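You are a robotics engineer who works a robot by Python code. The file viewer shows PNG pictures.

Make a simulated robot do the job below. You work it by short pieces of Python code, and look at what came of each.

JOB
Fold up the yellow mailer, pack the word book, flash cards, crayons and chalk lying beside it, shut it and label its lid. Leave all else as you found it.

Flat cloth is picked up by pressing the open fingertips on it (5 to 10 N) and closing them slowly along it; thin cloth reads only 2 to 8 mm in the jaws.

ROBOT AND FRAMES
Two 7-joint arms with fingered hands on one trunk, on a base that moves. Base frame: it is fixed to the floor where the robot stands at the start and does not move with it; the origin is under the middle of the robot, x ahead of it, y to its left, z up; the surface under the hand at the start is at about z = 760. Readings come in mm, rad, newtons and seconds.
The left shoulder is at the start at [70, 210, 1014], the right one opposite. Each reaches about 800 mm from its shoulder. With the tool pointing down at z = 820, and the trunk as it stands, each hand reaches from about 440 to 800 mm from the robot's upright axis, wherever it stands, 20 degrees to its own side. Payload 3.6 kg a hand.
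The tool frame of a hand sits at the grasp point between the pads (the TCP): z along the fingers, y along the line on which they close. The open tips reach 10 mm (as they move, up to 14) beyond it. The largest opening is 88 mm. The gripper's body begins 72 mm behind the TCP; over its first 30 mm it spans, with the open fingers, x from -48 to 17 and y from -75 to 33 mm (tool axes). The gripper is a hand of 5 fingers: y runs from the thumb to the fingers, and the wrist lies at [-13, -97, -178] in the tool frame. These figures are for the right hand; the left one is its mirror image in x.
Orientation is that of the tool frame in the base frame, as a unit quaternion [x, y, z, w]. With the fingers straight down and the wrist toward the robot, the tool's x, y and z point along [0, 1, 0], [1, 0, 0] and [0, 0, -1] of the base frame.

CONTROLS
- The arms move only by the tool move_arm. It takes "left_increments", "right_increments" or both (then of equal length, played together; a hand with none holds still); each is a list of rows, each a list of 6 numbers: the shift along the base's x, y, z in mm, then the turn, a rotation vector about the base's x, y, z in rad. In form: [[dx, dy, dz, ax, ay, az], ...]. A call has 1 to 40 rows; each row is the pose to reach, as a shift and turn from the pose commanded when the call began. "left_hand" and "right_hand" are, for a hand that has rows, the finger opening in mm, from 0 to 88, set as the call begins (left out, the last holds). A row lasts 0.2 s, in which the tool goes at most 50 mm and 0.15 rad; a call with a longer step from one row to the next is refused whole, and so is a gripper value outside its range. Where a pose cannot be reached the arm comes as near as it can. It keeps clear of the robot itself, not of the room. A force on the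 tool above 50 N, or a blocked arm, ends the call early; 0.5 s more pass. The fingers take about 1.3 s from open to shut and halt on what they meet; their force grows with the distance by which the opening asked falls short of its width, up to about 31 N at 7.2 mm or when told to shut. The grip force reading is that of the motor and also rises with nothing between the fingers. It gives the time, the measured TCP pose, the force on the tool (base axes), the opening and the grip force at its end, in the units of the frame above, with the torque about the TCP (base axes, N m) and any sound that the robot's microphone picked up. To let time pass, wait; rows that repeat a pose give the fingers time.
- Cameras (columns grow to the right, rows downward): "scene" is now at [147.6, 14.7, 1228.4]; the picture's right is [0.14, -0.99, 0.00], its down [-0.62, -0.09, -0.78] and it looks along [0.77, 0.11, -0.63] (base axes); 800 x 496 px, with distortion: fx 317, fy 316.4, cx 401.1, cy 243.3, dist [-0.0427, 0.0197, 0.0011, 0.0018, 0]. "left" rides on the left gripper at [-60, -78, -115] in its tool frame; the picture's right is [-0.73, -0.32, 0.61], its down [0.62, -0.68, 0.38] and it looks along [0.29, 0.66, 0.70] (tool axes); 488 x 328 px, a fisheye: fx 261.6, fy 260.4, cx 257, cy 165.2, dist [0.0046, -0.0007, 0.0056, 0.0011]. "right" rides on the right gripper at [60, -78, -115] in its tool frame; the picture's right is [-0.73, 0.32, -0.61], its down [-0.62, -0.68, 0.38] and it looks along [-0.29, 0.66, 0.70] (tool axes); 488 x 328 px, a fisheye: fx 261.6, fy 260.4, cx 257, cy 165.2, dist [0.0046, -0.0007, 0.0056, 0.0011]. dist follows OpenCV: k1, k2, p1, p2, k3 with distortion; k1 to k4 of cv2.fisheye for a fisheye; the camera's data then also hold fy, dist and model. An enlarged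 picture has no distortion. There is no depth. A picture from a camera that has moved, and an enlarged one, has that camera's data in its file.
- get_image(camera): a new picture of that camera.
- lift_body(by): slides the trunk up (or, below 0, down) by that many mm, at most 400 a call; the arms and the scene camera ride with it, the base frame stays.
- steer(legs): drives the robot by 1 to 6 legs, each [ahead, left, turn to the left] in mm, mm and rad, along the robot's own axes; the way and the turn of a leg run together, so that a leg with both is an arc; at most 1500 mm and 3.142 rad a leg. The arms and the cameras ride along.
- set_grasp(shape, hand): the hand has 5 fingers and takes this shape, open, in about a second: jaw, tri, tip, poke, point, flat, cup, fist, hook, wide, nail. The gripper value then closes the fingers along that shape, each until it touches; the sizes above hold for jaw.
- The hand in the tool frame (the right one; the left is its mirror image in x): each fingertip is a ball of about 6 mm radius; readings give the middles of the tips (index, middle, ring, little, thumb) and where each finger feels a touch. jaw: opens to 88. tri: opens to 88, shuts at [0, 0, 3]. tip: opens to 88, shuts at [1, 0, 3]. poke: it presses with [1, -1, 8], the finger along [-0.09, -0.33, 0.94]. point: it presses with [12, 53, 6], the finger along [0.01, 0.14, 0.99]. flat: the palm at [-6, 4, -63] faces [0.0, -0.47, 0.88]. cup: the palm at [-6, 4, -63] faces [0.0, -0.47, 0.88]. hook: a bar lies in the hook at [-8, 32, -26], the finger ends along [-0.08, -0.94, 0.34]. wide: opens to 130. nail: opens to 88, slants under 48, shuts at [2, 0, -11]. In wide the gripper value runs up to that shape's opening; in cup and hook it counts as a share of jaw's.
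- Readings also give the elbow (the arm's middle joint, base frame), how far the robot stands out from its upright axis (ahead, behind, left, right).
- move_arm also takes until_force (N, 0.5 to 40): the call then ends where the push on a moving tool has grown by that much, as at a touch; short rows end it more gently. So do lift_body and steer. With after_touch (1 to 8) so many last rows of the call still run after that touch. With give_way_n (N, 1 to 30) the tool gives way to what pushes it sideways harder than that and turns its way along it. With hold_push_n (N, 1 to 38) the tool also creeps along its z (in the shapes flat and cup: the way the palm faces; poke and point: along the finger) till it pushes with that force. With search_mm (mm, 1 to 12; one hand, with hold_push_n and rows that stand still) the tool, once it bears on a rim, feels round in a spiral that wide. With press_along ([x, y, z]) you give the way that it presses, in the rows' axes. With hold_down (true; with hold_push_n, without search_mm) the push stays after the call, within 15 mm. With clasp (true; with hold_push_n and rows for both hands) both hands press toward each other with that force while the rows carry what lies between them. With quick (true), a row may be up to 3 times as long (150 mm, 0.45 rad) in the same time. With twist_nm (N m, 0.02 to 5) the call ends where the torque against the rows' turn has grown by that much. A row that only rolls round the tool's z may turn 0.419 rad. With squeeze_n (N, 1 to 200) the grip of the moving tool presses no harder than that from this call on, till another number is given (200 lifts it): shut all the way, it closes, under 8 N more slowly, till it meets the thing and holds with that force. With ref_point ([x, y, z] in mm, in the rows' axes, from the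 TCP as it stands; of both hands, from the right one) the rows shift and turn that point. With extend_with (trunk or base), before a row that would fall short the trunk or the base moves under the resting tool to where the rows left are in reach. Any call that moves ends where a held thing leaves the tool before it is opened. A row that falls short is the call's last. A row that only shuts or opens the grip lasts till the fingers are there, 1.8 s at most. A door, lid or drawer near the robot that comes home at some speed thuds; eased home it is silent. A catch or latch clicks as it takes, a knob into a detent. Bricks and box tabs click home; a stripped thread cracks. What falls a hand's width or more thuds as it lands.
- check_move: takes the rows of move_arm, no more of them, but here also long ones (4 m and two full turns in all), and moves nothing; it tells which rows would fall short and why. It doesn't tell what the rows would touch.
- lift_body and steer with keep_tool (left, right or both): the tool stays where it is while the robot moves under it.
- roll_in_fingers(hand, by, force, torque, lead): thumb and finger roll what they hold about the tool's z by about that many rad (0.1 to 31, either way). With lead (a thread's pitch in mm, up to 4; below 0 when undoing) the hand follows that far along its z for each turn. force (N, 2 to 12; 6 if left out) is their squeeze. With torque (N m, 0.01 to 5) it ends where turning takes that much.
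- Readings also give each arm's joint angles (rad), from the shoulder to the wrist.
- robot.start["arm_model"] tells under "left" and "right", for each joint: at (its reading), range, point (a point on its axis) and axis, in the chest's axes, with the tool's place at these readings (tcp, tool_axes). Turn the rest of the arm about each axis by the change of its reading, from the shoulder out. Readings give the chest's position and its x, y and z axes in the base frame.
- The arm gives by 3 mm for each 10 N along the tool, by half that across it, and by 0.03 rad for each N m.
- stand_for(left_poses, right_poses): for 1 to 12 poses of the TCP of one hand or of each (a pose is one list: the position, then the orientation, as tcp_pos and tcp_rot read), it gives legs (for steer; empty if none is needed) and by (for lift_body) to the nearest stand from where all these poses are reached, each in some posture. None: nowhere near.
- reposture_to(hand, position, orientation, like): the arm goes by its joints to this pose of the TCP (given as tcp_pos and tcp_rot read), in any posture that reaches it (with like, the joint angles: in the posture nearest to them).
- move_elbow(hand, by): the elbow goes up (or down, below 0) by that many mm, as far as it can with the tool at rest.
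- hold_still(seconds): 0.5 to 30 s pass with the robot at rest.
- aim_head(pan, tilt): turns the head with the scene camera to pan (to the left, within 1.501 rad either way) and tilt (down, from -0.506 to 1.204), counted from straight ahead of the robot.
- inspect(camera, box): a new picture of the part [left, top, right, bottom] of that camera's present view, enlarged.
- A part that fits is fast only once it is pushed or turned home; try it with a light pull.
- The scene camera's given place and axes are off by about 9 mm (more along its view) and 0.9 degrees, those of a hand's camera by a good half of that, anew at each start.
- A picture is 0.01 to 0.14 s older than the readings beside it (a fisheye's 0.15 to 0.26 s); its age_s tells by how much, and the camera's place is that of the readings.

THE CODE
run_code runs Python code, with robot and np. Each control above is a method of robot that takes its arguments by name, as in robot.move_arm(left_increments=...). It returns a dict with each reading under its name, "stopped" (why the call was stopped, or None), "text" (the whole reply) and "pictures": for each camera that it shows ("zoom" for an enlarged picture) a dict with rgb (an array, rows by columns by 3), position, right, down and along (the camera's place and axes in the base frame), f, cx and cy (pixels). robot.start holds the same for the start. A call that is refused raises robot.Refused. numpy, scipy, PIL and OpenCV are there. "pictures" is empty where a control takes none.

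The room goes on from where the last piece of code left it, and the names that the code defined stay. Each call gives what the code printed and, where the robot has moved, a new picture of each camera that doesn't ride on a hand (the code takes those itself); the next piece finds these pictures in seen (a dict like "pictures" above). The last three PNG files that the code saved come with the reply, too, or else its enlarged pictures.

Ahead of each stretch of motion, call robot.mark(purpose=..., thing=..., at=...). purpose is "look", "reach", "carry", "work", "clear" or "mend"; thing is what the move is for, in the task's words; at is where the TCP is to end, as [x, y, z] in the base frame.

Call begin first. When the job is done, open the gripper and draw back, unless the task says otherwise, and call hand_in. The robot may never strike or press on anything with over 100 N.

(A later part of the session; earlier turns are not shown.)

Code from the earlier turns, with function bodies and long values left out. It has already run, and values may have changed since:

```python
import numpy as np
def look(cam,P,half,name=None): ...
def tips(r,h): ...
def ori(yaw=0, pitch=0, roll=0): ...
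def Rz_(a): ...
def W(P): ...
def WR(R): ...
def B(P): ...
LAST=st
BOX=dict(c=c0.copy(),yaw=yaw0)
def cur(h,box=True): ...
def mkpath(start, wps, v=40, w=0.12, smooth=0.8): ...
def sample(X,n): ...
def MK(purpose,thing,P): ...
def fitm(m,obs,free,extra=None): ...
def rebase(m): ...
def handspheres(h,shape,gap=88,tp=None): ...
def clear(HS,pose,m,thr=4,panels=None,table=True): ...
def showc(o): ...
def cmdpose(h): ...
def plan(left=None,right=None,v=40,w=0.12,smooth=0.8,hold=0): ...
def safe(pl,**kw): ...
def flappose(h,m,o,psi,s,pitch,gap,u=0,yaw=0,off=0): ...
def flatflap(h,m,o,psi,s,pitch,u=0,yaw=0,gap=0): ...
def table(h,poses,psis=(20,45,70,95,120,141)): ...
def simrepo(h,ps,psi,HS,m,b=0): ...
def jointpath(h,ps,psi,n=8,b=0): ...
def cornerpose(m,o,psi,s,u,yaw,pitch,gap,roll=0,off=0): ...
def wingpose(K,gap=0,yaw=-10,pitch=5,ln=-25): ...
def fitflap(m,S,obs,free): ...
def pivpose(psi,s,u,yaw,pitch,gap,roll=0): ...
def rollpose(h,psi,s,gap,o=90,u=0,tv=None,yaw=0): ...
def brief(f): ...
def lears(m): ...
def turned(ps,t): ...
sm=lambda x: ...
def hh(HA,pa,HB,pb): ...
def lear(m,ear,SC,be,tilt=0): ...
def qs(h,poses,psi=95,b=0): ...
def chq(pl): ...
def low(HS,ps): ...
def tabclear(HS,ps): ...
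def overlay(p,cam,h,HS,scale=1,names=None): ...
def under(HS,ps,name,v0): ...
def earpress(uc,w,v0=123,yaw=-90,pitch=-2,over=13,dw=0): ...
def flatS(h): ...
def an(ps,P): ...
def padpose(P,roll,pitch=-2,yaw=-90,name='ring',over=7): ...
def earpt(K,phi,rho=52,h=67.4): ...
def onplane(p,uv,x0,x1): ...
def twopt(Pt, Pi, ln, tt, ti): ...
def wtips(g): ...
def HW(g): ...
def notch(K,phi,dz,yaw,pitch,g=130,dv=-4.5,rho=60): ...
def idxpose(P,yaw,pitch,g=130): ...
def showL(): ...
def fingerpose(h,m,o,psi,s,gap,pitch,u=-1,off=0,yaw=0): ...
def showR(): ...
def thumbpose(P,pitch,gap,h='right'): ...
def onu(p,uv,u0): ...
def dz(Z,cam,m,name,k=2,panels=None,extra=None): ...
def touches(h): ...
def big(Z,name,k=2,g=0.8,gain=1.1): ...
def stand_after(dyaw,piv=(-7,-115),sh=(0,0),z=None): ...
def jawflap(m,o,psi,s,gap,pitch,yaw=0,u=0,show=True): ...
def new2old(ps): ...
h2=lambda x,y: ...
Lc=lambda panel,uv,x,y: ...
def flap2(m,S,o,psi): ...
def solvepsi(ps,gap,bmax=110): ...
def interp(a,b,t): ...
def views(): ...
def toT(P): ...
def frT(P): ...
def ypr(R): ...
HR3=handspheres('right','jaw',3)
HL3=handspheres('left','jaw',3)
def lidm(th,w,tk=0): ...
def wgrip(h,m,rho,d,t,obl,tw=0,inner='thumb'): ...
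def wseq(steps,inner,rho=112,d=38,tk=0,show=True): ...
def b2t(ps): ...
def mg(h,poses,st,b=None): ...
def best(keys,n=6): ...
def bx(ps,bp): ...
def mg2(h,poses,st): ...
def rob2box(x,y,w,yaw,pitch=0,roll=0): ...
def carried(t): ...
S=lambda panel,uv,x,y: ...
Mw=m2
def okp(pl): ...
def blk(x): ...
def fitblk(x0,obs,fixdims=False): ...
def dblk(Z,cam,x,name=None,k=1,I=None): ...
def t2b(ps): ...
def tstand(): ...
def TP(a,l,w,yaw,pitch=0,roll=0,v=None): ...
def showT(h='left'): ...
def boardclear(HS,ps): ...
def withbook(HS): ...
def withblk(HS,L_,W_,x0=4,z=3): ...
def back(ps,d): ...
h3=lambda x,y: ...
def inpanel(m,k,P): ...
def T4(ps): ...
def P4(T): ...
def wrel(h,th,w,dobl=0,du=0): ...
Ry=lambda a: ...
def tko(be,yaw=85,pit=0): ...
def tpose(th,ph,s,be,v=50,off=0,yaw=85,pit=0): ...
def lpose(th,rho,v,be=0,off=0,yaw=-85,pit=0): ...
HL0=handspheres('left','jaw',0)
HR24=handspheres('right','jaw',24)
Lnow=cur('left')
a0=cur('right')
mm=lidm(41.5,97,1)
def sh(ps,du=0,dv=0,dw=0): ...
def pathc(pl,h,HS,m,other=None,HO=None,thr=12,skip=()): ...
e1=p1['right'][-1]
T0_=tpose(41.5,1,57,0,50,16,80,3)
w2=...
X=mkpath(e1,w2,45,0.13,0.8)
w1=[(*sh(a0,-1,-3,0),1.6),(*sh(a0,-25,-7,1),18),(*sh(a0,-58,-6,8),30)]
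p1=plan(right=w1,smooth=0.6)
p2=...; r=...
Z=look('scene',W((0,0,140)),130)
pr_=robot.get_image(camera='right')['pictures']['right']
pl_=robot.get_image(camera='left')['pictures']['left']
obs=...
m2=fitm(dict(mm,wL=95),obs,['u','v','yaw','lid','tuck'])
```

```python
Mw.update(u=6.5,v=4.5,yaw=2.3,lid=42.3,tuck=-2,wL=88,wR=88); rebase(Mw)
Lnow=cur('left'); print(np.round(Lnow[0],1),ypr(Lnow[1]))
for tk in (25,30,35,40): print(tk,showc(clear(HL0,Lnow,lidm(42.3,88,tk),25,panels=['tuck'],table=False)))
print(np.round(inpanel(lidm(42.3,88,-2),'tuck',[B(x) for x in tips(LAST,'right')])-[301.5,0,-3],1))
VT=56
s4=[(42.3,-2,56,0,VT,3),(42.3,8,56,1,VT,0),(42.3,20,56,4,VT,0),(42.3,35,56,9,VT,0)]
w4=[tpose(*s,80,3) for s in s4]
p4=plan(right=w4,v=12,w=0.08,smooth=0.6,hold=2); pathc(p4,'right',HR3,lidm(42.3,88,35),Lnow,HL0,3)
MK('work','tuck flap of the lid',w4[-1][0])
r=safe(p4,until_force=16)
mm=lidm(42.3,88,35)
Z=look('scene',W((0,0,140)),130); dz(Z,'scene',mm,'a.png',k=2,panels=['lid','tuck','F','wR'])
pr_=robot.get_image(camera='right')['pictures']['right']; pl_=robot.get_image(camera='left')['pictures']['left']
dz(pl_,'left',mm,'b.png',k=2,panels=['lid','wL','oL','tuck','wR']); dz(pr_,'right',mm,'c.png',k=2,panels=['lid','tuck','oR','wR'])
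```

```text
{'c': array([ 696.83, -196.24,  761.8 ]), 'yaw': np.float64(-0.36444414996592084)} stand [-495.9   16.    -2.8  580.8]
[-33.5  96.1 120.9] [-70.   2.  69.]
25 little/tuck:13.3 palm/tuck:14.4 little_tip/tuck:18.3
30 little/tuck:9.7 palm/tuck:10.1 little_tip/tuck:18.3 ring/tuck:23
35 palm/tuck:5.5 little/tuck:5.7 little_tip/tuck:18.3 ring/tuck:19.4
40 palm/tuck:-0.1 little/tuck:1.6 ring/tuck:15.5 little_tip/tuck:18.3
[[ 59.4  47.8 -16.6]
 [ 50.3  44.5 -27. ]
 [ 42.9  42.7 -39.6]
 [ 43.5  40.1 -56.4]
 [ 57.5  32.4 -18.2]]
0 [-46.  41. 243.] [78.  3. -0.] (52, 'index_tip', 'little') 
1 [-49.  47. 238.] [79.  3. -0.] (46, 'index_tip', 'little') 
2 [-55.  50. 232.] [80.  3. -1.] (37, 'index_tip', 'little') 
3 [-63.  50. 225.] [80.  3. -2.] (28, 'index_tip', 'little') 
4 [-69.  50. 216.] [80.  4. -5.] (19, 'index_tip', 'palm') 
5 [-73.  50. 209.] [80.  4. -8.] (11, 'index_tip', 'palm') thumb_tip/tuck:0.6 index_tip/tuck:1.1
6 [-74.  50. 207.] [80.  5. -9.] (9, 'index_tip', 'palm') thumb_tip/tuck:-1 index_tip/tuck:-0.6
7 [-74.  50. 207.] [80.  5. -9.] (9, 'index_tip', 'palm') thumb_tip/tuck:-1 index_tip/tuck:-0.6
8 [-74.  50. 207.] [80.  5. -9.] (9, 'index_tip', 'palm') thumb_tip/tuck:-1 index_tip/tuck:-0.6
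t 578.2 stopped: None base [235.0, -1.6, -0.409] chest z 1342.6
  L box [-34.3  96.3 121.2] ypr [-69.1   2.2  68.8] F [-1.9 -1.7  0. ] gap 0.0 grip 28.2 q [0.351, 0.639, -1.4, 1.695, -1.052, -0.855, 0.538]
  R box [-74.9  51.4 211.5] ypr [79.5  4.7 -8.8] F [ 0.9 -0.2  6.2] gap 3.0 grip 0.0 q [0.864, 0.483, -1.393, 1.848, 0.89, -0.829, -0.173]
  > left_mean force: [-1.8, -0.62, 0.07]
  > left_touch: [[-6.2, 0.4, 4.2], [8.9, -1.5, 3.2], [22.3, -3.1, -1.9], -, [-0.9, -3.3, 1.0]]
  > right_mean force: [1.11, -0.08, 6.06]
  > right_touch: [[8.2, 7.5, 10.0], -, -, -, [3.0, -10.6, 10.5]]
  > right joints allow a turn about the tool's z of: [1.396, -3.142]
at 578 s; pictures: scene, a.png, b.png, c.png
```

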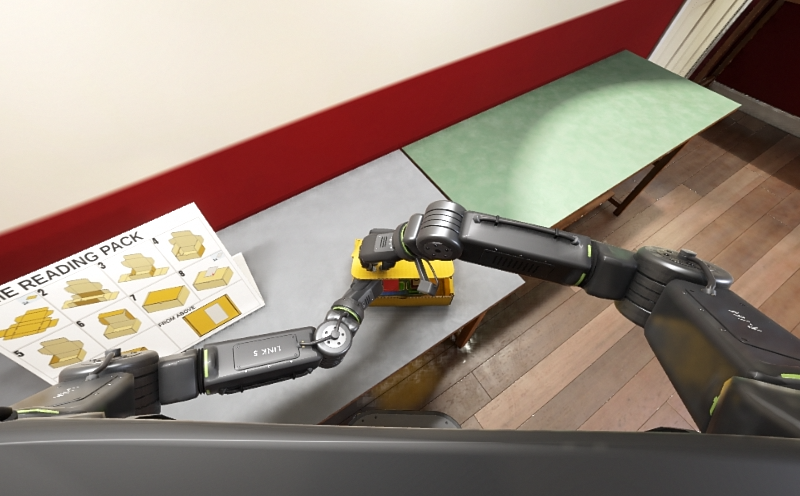

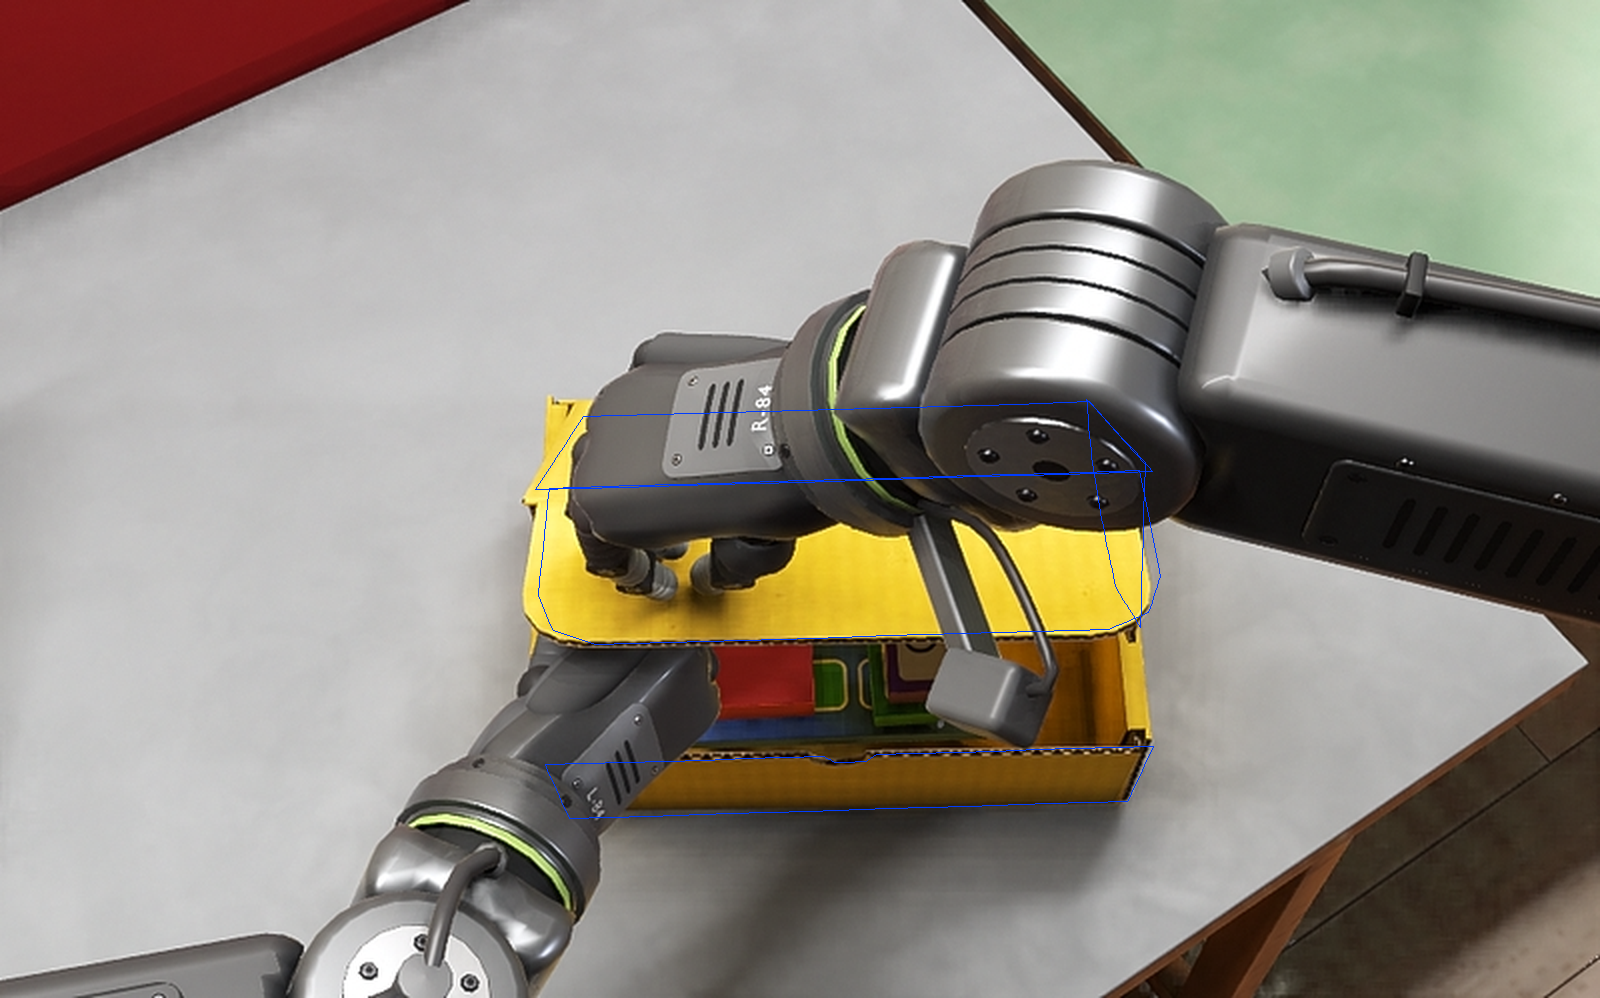

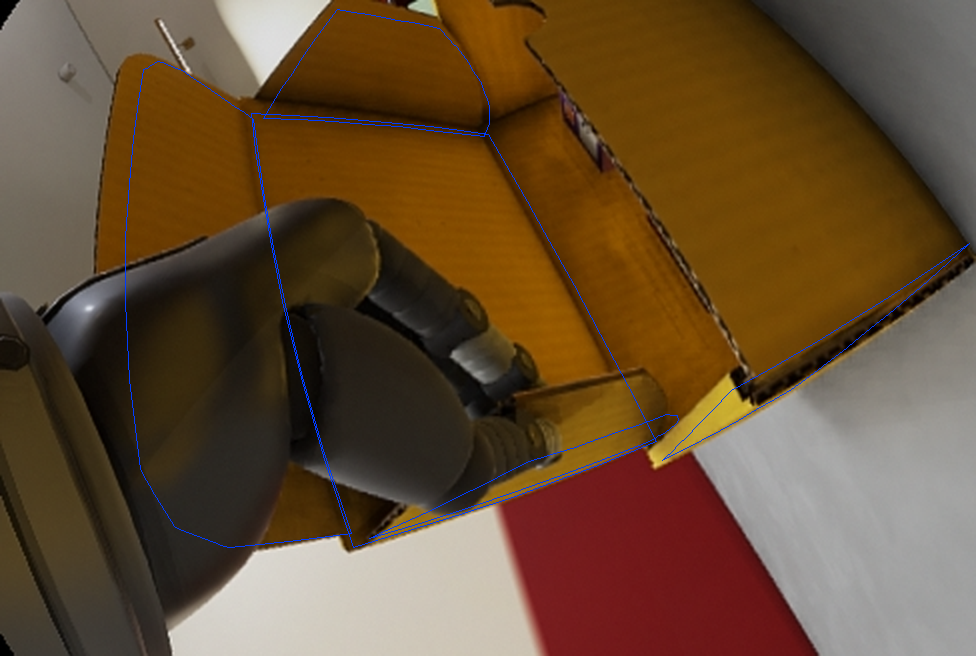

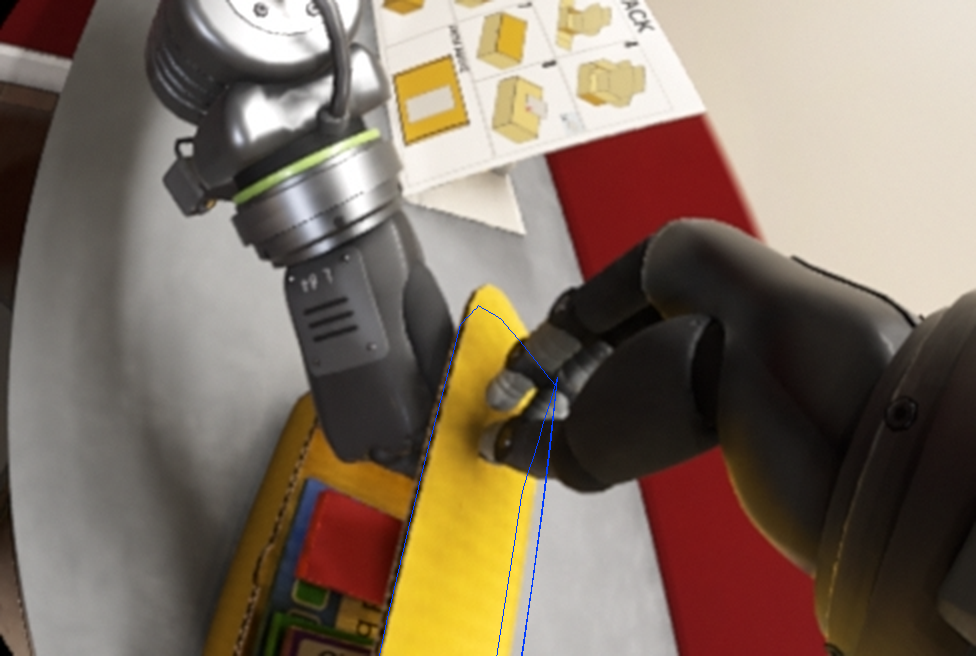

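```python
obs=[('scene',Z,'lid',(301.5,107.5,-2),h2(524,502)),
('scene',Z,'tuck',(371.5,83,-1.5),h2(578,645)),('scene',Z,'tuck',(371.5,-83,-1.5),h2(1098,633)),
('scene',Z,'F',(-151.5,-116,-1.5),h2(1146,749)),('scene',Z,'base',(-78,-118,-3),h2(1126,802)),
('scene',Z,'oL',(78,194,-3),h2(549,397)),
('left',pl_,'lid',(301.5,107.5,-1.5),h2(350,547)),('left',pl_,'oL',(78,194,-3),h2(655,468)),
('left',pl_,'lid',(301.5,-107.5,0),h2(243,98)),('left',pl_,'wR',(272.5,-173.5,0),h2(335,2)),('left',pl_,'tuck',(366,-96,0),h2(126,57)),('left',pl_,'lid',(151.7,-107.5,0),h2(487,122)),
('right',pr_,'tuck',(365,97,-2),h2(484,286))]
m2=fitm(dict(mm,wL=100),obs,['u','v','yaw','lid','tuck','w','pitch','roll'])
m3=fitm(dict(mm,wL=100),obs,['u','v','yaw','lid','tuck'])
print(LAST['left_ft_torque'],LAST['right_ft_torque'], np.array(LAST['left_ft_torque'])@Rz_(BOX['yaw']))
for m in (m2,m3):
    print(np.round(inpanel(m,'tuck',[B(x) for x in tips(LAST,'right')])-[301.5,0,-3],1).tolist())
    print(showc(clear(HL0,cur('left'),m,25,panels=['tuck'],table=False)))
dz(Z,'scene',m2,'a.png',k=2,panels=['lid','tuck','F','wR','oL','oR'])
dz(pl_,'left',m2,'b.png',k=2,panels=['lid','wL','oL','tuck','wR']); dz(pr_,'right',m2,'c.png',k=2,panels=['lid','tuck','F'])
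```

```text
{'u': -0.8, 'v': 1.4, 'yaw': -1.3, 'lid': 46.2, 'tuck': 24.1, 'w': 4.6, 'pitch': 0.2, 'roll': -0.0} res mm [ 1.7 -0.5  0.6 -0.6  1.   1.7  0.6  1.5  0.4  4.5  1.7  1.3  0.9  1.5  0.5  0.6  0.7  1.3  2.3 -1.4  2.7  1.  -4.   6.9  1.5  0.1]
{'u': -1.0, 'v': 1.6, 'yaw': -1.2, 'lid': 44.9, 'tuck': 25.2} res mm [ 2.1 -0.9  1.1 -1.3  0.7  0.8 -0.   3.5 -0.3  6.2  1.9  4.1  3.1  0.9  4.3 -1.   3.1  1.4  3.8 -1.7  4.8  1.  -0.1  5.2  1.2  1.9]
[-0.04, -0.02, -0.1] [0.01, 0.0, -0.01] [-0.03 -0.03 -0.1 ]
[[52.9, 56.7, -7.8], [41.5, 53.8, -14.2], [29.9, 52.8, -23.3], [24.4, 50.9, -39.3], [50.8, 40.2, -9.2]]
little/tuck:6.8 palm/tuck:7.4 little_tip/tuck:15.3 ring/tuck:19.9
[[55.3, 56.8, -9.0], [43.9, 53.9, -15.5], [32.3, 52.9, -24.6], [26.8, 50.9, -40.6], [53.2, 40.3, -10.5]]
little/tuck:5.4 palm/tuck:6.1 little_tip/tuck:13.2 ring/tuck:18.5
at 578 s; pictures: a.png, b.png, c.png
```

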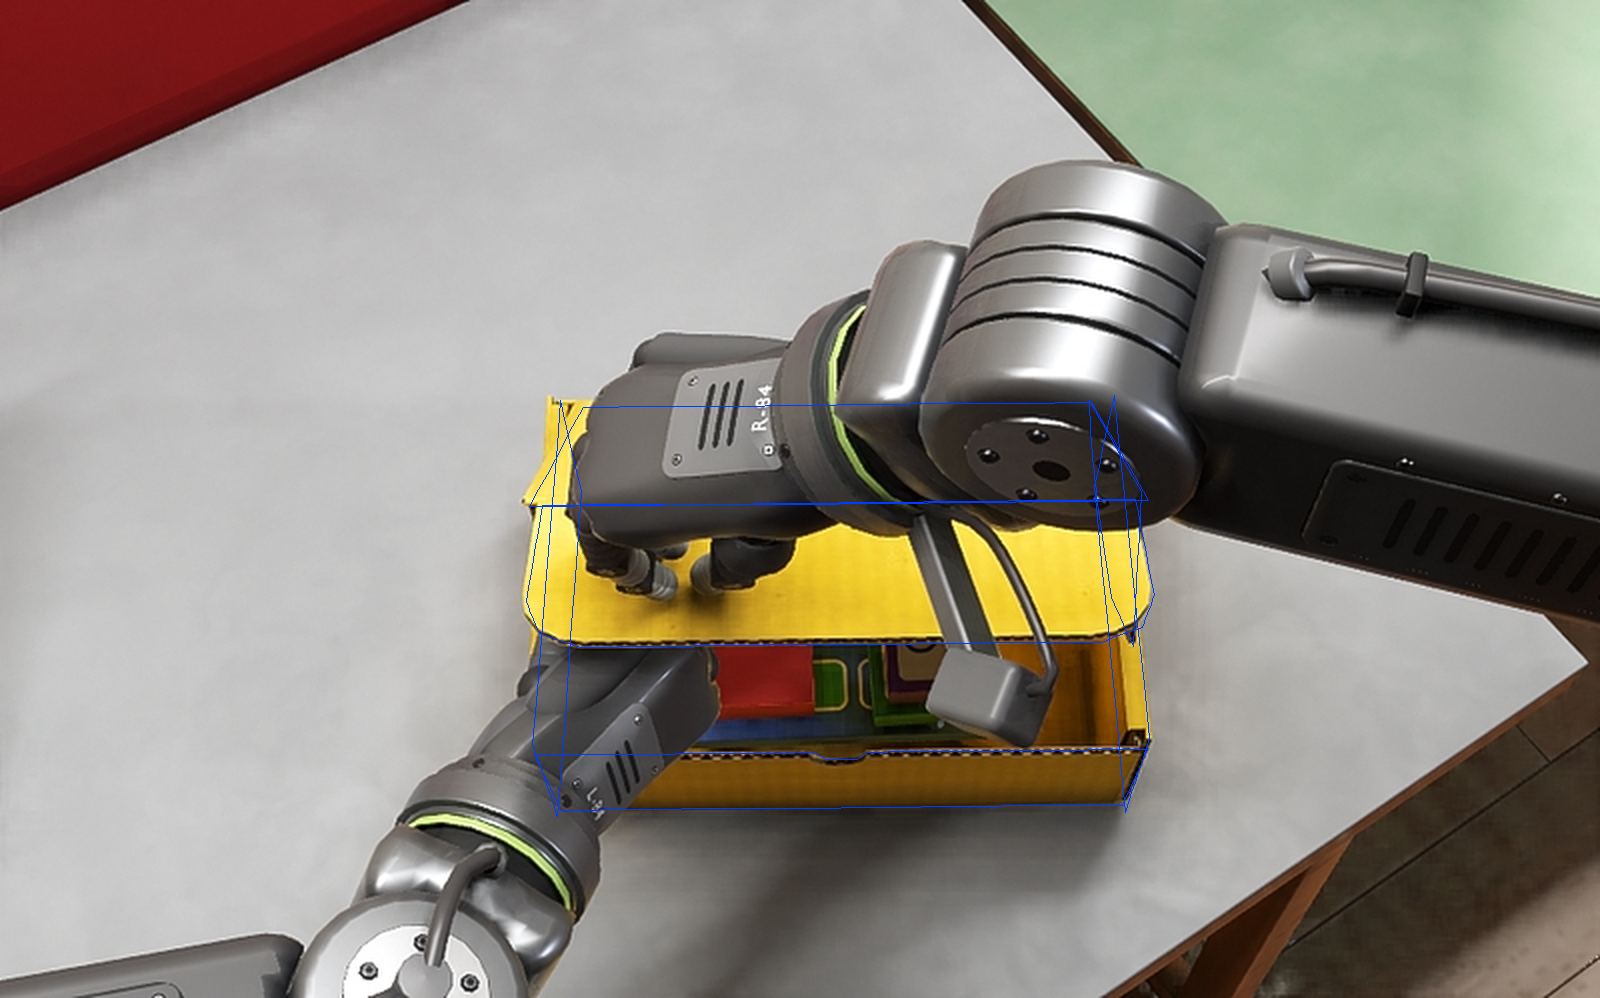

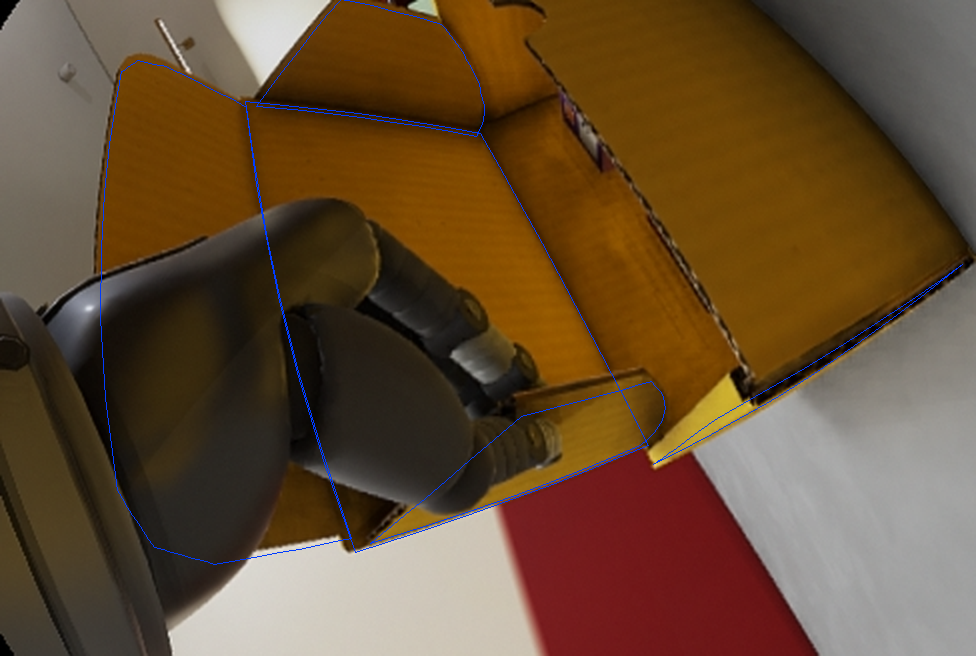

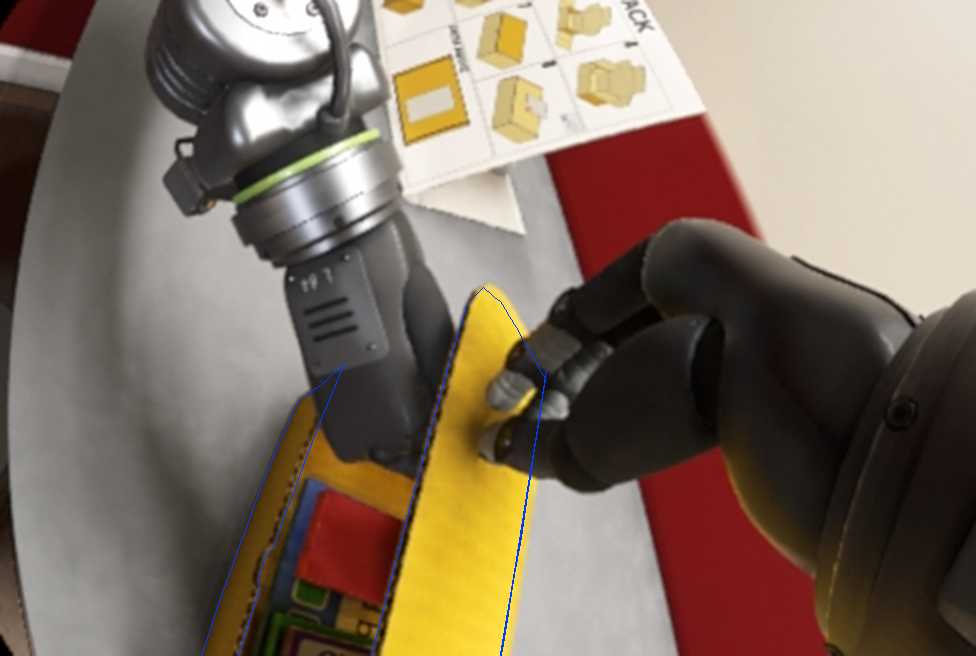

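```python
Mw.update(u=-0.8,v=1.4,yaw=-1.3,lid=46,tuck=24.3,w=4); rebase(Mw)
mm=lidm(46,88,24.3); Rnow=cur('right'); b0=cur('left'); print(np.round(b0[0]),np.round(Rnow[0]))
ZL=look('left',W((20,-110,80)),55); big(ZL,'a.png',2,0.6,1.1)
ZS=look('scene',W((-40,-110,90)),35); big(ZS,'b.png',1)
def lko(be,yaw=-85,pit=0): return Ry(-be)@ori(yaw,pit,0)
wl1=[(*sh(b0,-1,4,0),1.6),(*sh(b0,-25,9,0),18),(*sh(b0,-60,14,3),30)]
p1=plan(left=wl1,smooth=0.6); HL30=handspheres('left','jaw',30); pathc(p1,'left',HL30,mm,Rnow,HR3,12)
LP=lambda th,off=0,rho=95,v=60:lpose(th,rho,v,0,off,-85,3)
wl2=[(np.array([-100,155,150.]),lko(52,-76,-3)),(np.array([-60,175,190.]),lko(28,-82,0)),(np.array([5,140,200.]),lko(6,-85,3)),(np.array([32,85,180.]),lko(0,-85,3)),LP(46,12)]
X=mkpath(p1['left'][-1],wl2,45,0.13,0.8); p2={'left':sample(X,int(np.ceil(len(X)/20)))}
pathc(p2,'left',HL3,mm,Rnow,HR3,25); chq({'left':p1['left']+p2['left']})
```

```text
{'c': array([ 696.58, -194.65,  761.8 ]), 'yaw': np.float64(-0.3871334302418471)} stand [-495.5    3.5   -1.6  580.8]
[-36.  94. 121.] [-75.  48. 211.]
0 [-36.  94. 121.] [-68.   2.  69.] (13, 'palm', 'index_tip') thumb/wL:-2.1 thumb_tip/wL:-1.1 little_tip/lid:3.5 little/lid:4.7
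1 [-36.  96. 121.] [-68.   2.  69.] (13, 'palm', 'index_tip') thumb/wL:-0.8 thumb_tip/wL:0.2 little_tip/lid:3.7 little/lid:4.9
2 [-37.  97. 121.] [-68.   2.  69.] (14, 'palm', 'index_tip') thumb/wL:0.7 thumb_tip/wL:1.8 little_tip/lid:4.1 little/lid:5.3
3 [-45. 100. 121.] [-68.   2.  69.] (16, 'little', 'index_tip') thumb/wL:4 thumb_tip/wL:4.1 little/tuck:9.7 little_tip/lid:10.2
4 [-65. 104. 122.] [-68.   2.  69.] (22, 'little', 'index_tip') thumb_tip/wL:11.7
5 [-90. 107. 124.] [-68.   2.  69.] (31, 'little', 'index_tip') 
6 [-96. 108. 124.] [-68.   2.  69.] (34, 'little', 'index_tip') 
0 [-96. 110. 125.] [-68.   3.  68.] (37, 'little', 'index_tip') little/tuck:24
1 [-97. 120. 131.] [-67.   6.  64.] (39, 'little', 'index') little/tuck:17.2
2 [-98. 135. 139.] [-67.  10.  58.] (45, 'little', 'index') little/tuck:14.9 ring/tuck:21.3
3 [-98. 150. 148.] [-68.  13.  52.] (54, 'little', 'index') ring/tuck:23.5
4 [-91. 159. 159.] [-72.  11.  45.] (53, 'ring', 'index') middle/tuck:24.6
5 [-79. 165. 171.] [-76.   8.  39.] (50, 'middle', 'index') middle/tuck:23
6 [-67. 171. 182.] [-79.   5.  32.] (50, 'middle', 'middle') 
7 [-51. 169. 191.] [-81.   4.  25.] (46, 'middle', 'middle') 
8 [-30. 159. 195.] [-83.   4.  18.] (40, 'index', 'middle') 
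9 [ -9. 147. 198.] [-84.   4.  11.] (42, 'index', 'ring') 
10 [ 12. 124. 194.] [-85.   3.   5.] (41, 'index', 'little') 
11 [ 26.  91. 179.] [-85.   3.   1.] (45, 'palm', 'little') 
12 [ 27.  69. 164.] [-85.   3.   0.] (44, 'palm', 'little') index_tip/lid:14.3 thumb_tip/lid:15.8 index/lid:19.3 thumb/lid:21.6
13 [ 26.  66. 160.] [-85.   3.   0.] (43, 'palm', 'little') index_tip/lid:11.5 thumb_tip/lid:12.9 index/lid:16.4 thumb/lid:18.8
every row is in reach
at 578 s; pictures: scene, a.png, b.png
```

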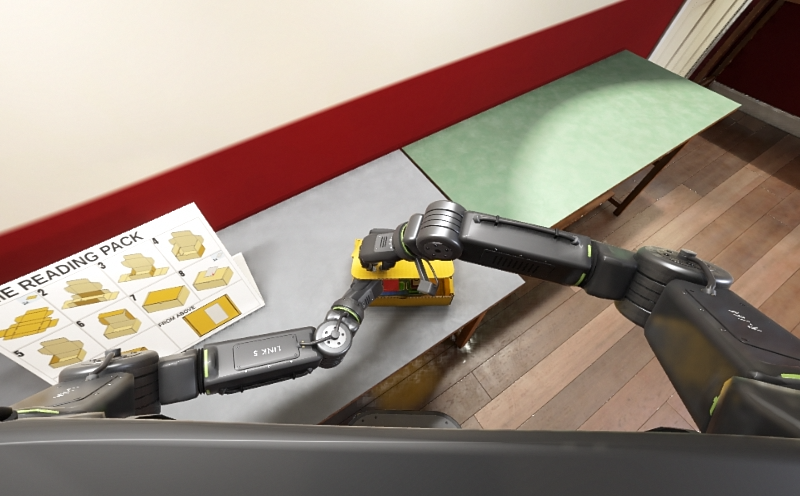

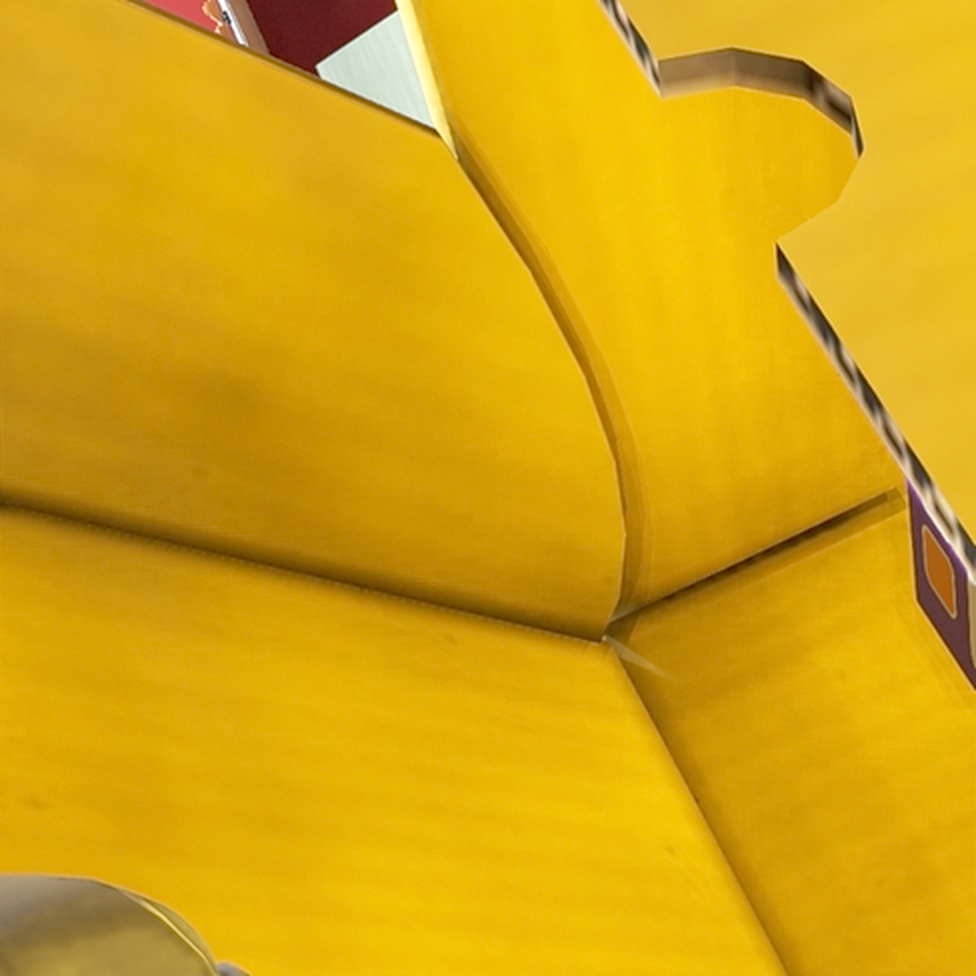

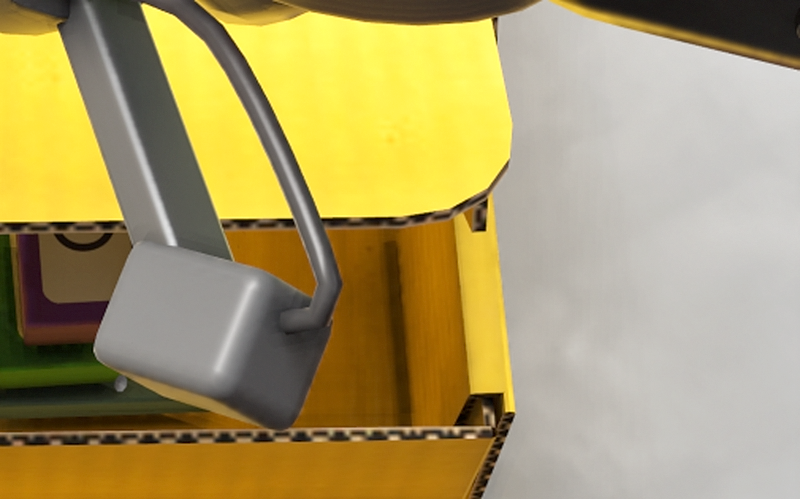

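```python
pc=cmdpose('right'); print(np.round(pc[0],1))
tgt=(pc[0]+np.array([-0.5,0,-8.]),Ry(-4)@pc[1])
p4=plan(right=[tgt],v=5,w=0.05,smooth=0.5,hold=2)
MK('work','tuck flap of the lid',tgt[0])
r=safe(p4,until_force=10)
print(np.array(LAST['left_ft_torque'])@Rz_(BOX['yaw']))
mm=lidm(46,88,32)
pr_=robot.get_image(camera='right')['pictures']['right']; pl_=robot.get_image(camera='left')['pictures']['left']
dz(pl_,'left',mm,'b.png',k=2,panels=['lid','wL','oL','tuck','wR']); dz(pr_,'right',mm,'c.png',k=2,panels=['lid','tuck','F'])
```

```text
[-74.3  47.  207.2]
t 579.7 stopped: None base [235.0, -1.6, -0.409] chest z 1342.6
  L box [-35.3  94.6 120.7] ypr [-67.8   2.2  69. ] F [-1.5 -0.3 -1.8] gap 0.0 grip 28.2 q [0.351, 0.637, -1.4, 1.691, -1.054, -0.855, 0.538]
  R box [-76.1  48.8 205.2] ypr [ 80.9   5.2 -12.9] F [ 0.2 -0.2  9.2] gap 2.5 grip 0.1 q [0.829, 0.487, -1.401, 1.868, 0.77, -0.81, -0.152]
  > left_mean force: [-0.48, -0.08, -2.31]
  > left_touch: [[-6.7, -0.3, 3.9], [9.2, -0.6, 3.4], [21.5, -3.5, -1.5], -, [-0.2, -4.4, 0.5]]
  > right_mean force: [-0.01, -0.14, 7.15]
  > right_touch: [[8.5, 7.9, 9.9], -, -, -, [3.6, -10.7, 9.8]]
  > right joints allow a turn about the tool's z of: [1.571, -3.491]
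[-0.   -0.1  -0.07]
at 580 s; pictures: scene, b.png, c.png
```

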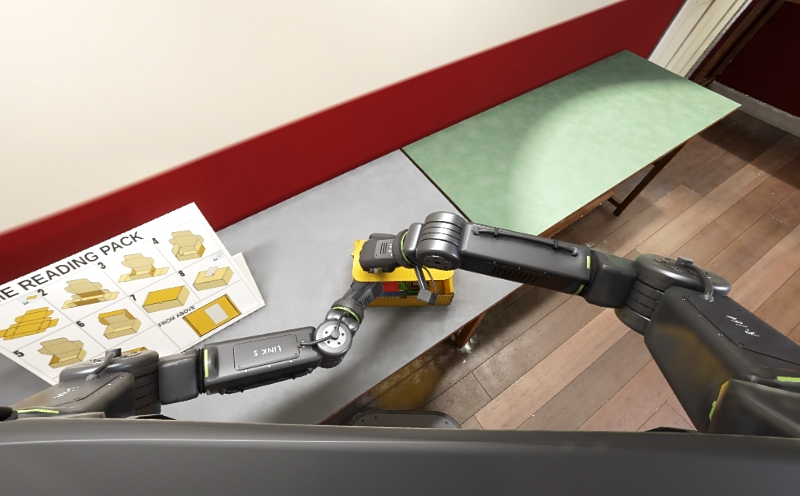

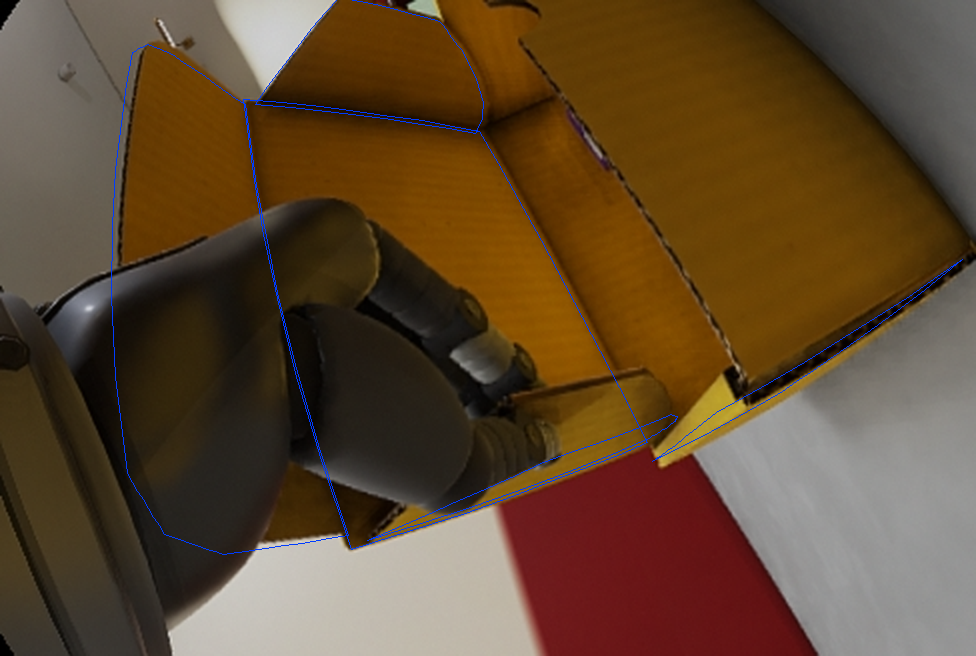

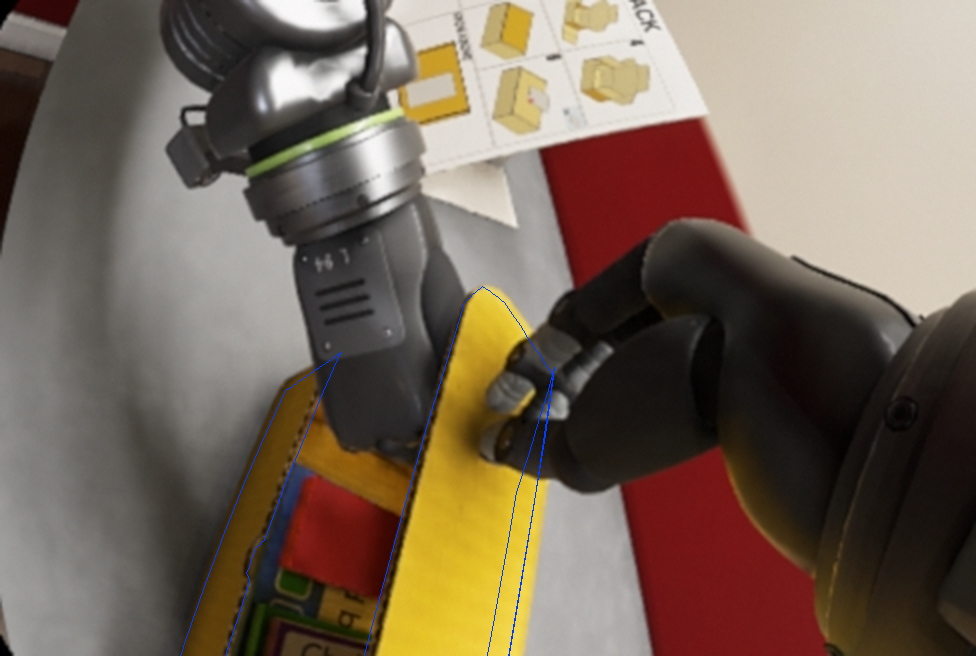

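```python
b0=cur('left'); Rnow=cur('right'); mm=lidm(46,88,34)
wl1=[(*sh(b0,-1,4,-3),2.0),(*sh(b0,-25,9,-7),18),(*sh(b0,-62,16,-6),30)]
p1=plan(left=wl1,smooth=0.6)
wl2=[(np.array([-104,158,140.]),lko(54,-76,-3)),(np.array([-62,178,186.]),lko(28,-82,0)),(np.array([5,140,200.]),lko(6,-85,3)),(np.array([32,85,180.]),lko(0,-85,3)),LP(46,12)]
X=mkpath(p1['left'][-1],wl2,45,0.13,0.8); p2={'left':sample(X,int(np.ceil(len(X)/20)))}
print(min(min(list(clear(HL30,ps,mm,50,panels=['tuck','F','oL']).values())+[50]) for ps in p1['left'][3:]+p2['left']),min(hh(HL30,ps,HR3,Rnow) for ps in p2['left']))
MK('clear','left lid wing',p1['left'][-1][0])
r=safe(p1,left_hand=30)
if r and r['stopped'] is None:
    MK('reach','back of the lid',LP(46)[0])
    r=safe(plan(left=wl2,v=45,w=0.13),left_hand=2)
Z=look('scene',W((0,0,140)),130); dz(Z,'scene',mm,'a.png',k=2,panels=['lid','tuck','F','wR','wL'])
pr_=robot.get_image(camera='right')['pictures']['right']; pl_=robot.get_image(camera='left')['pictures']['left']
dz(pl_,'left',mm,'b.png',k=2,panels=['lid','wL','oL','tuck']); dz(pr_,'right',mm,'c.png',k=2,panels=['lid','tuck','F'])
```

```text
3.2 (38, 'little', 'index_tip')
t 582.9 stopped: None base [235.0, -1.6, -0.409] chest z 1342.6
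  L box [-98.5 112.9 115.2] ypr [-67.7   2.1  68.8] F [-0.1 -1.  -0.1] gap 28.8 grip 0.1 q [0.222, 0.724, -1.422, 1.803, -1.176, -0.941, 0.574]
  R box [-76.3  47.7 202.3] ypr [ 80.9   5.2 -12.9] F [-0.  -1.   1.4] gap 2.6 grip 0.1 q [0.827, 0.487, -1.403, 1.859, 0.775, -0.803, -0.159]
  > right_touch: [[8.2, 6.8, 9.6], -, -, -, [3.0, -9.8, 9.6]]
  > left joints allow a turn about the tool's z of: [1.396, -1.92]
t 586.5 stopped: None base [235.0, -1.6, -0.409] chest z 1342.6
  L box [ 27.8  64.1 161.6] ypr [-85.    2.8   0.1] F [ 1.  -0.  -0.9] gap 0.9 grip 0.1 q [1.531, 0.384, -2.419, 1.299, -0.08, 0.41, 1.412]
  R box [-76.3  48.  202. ] ypr [ 80.9   5.2 -12.9] F [ 0.3 -0.5  1.7] gap 2.3 grip 0.2 q [0.834, 0.489, -1.414, 1.862, 0.768, -0.799, -0.145]
  > right_touch: [[7.9, 7.9, 9.8], -, -, -, -]
  > left joints allow a turn about the tool's z of: [1.047, -1.396]
at 586 s; pictures: scene, a.png, b.png, c.png
```

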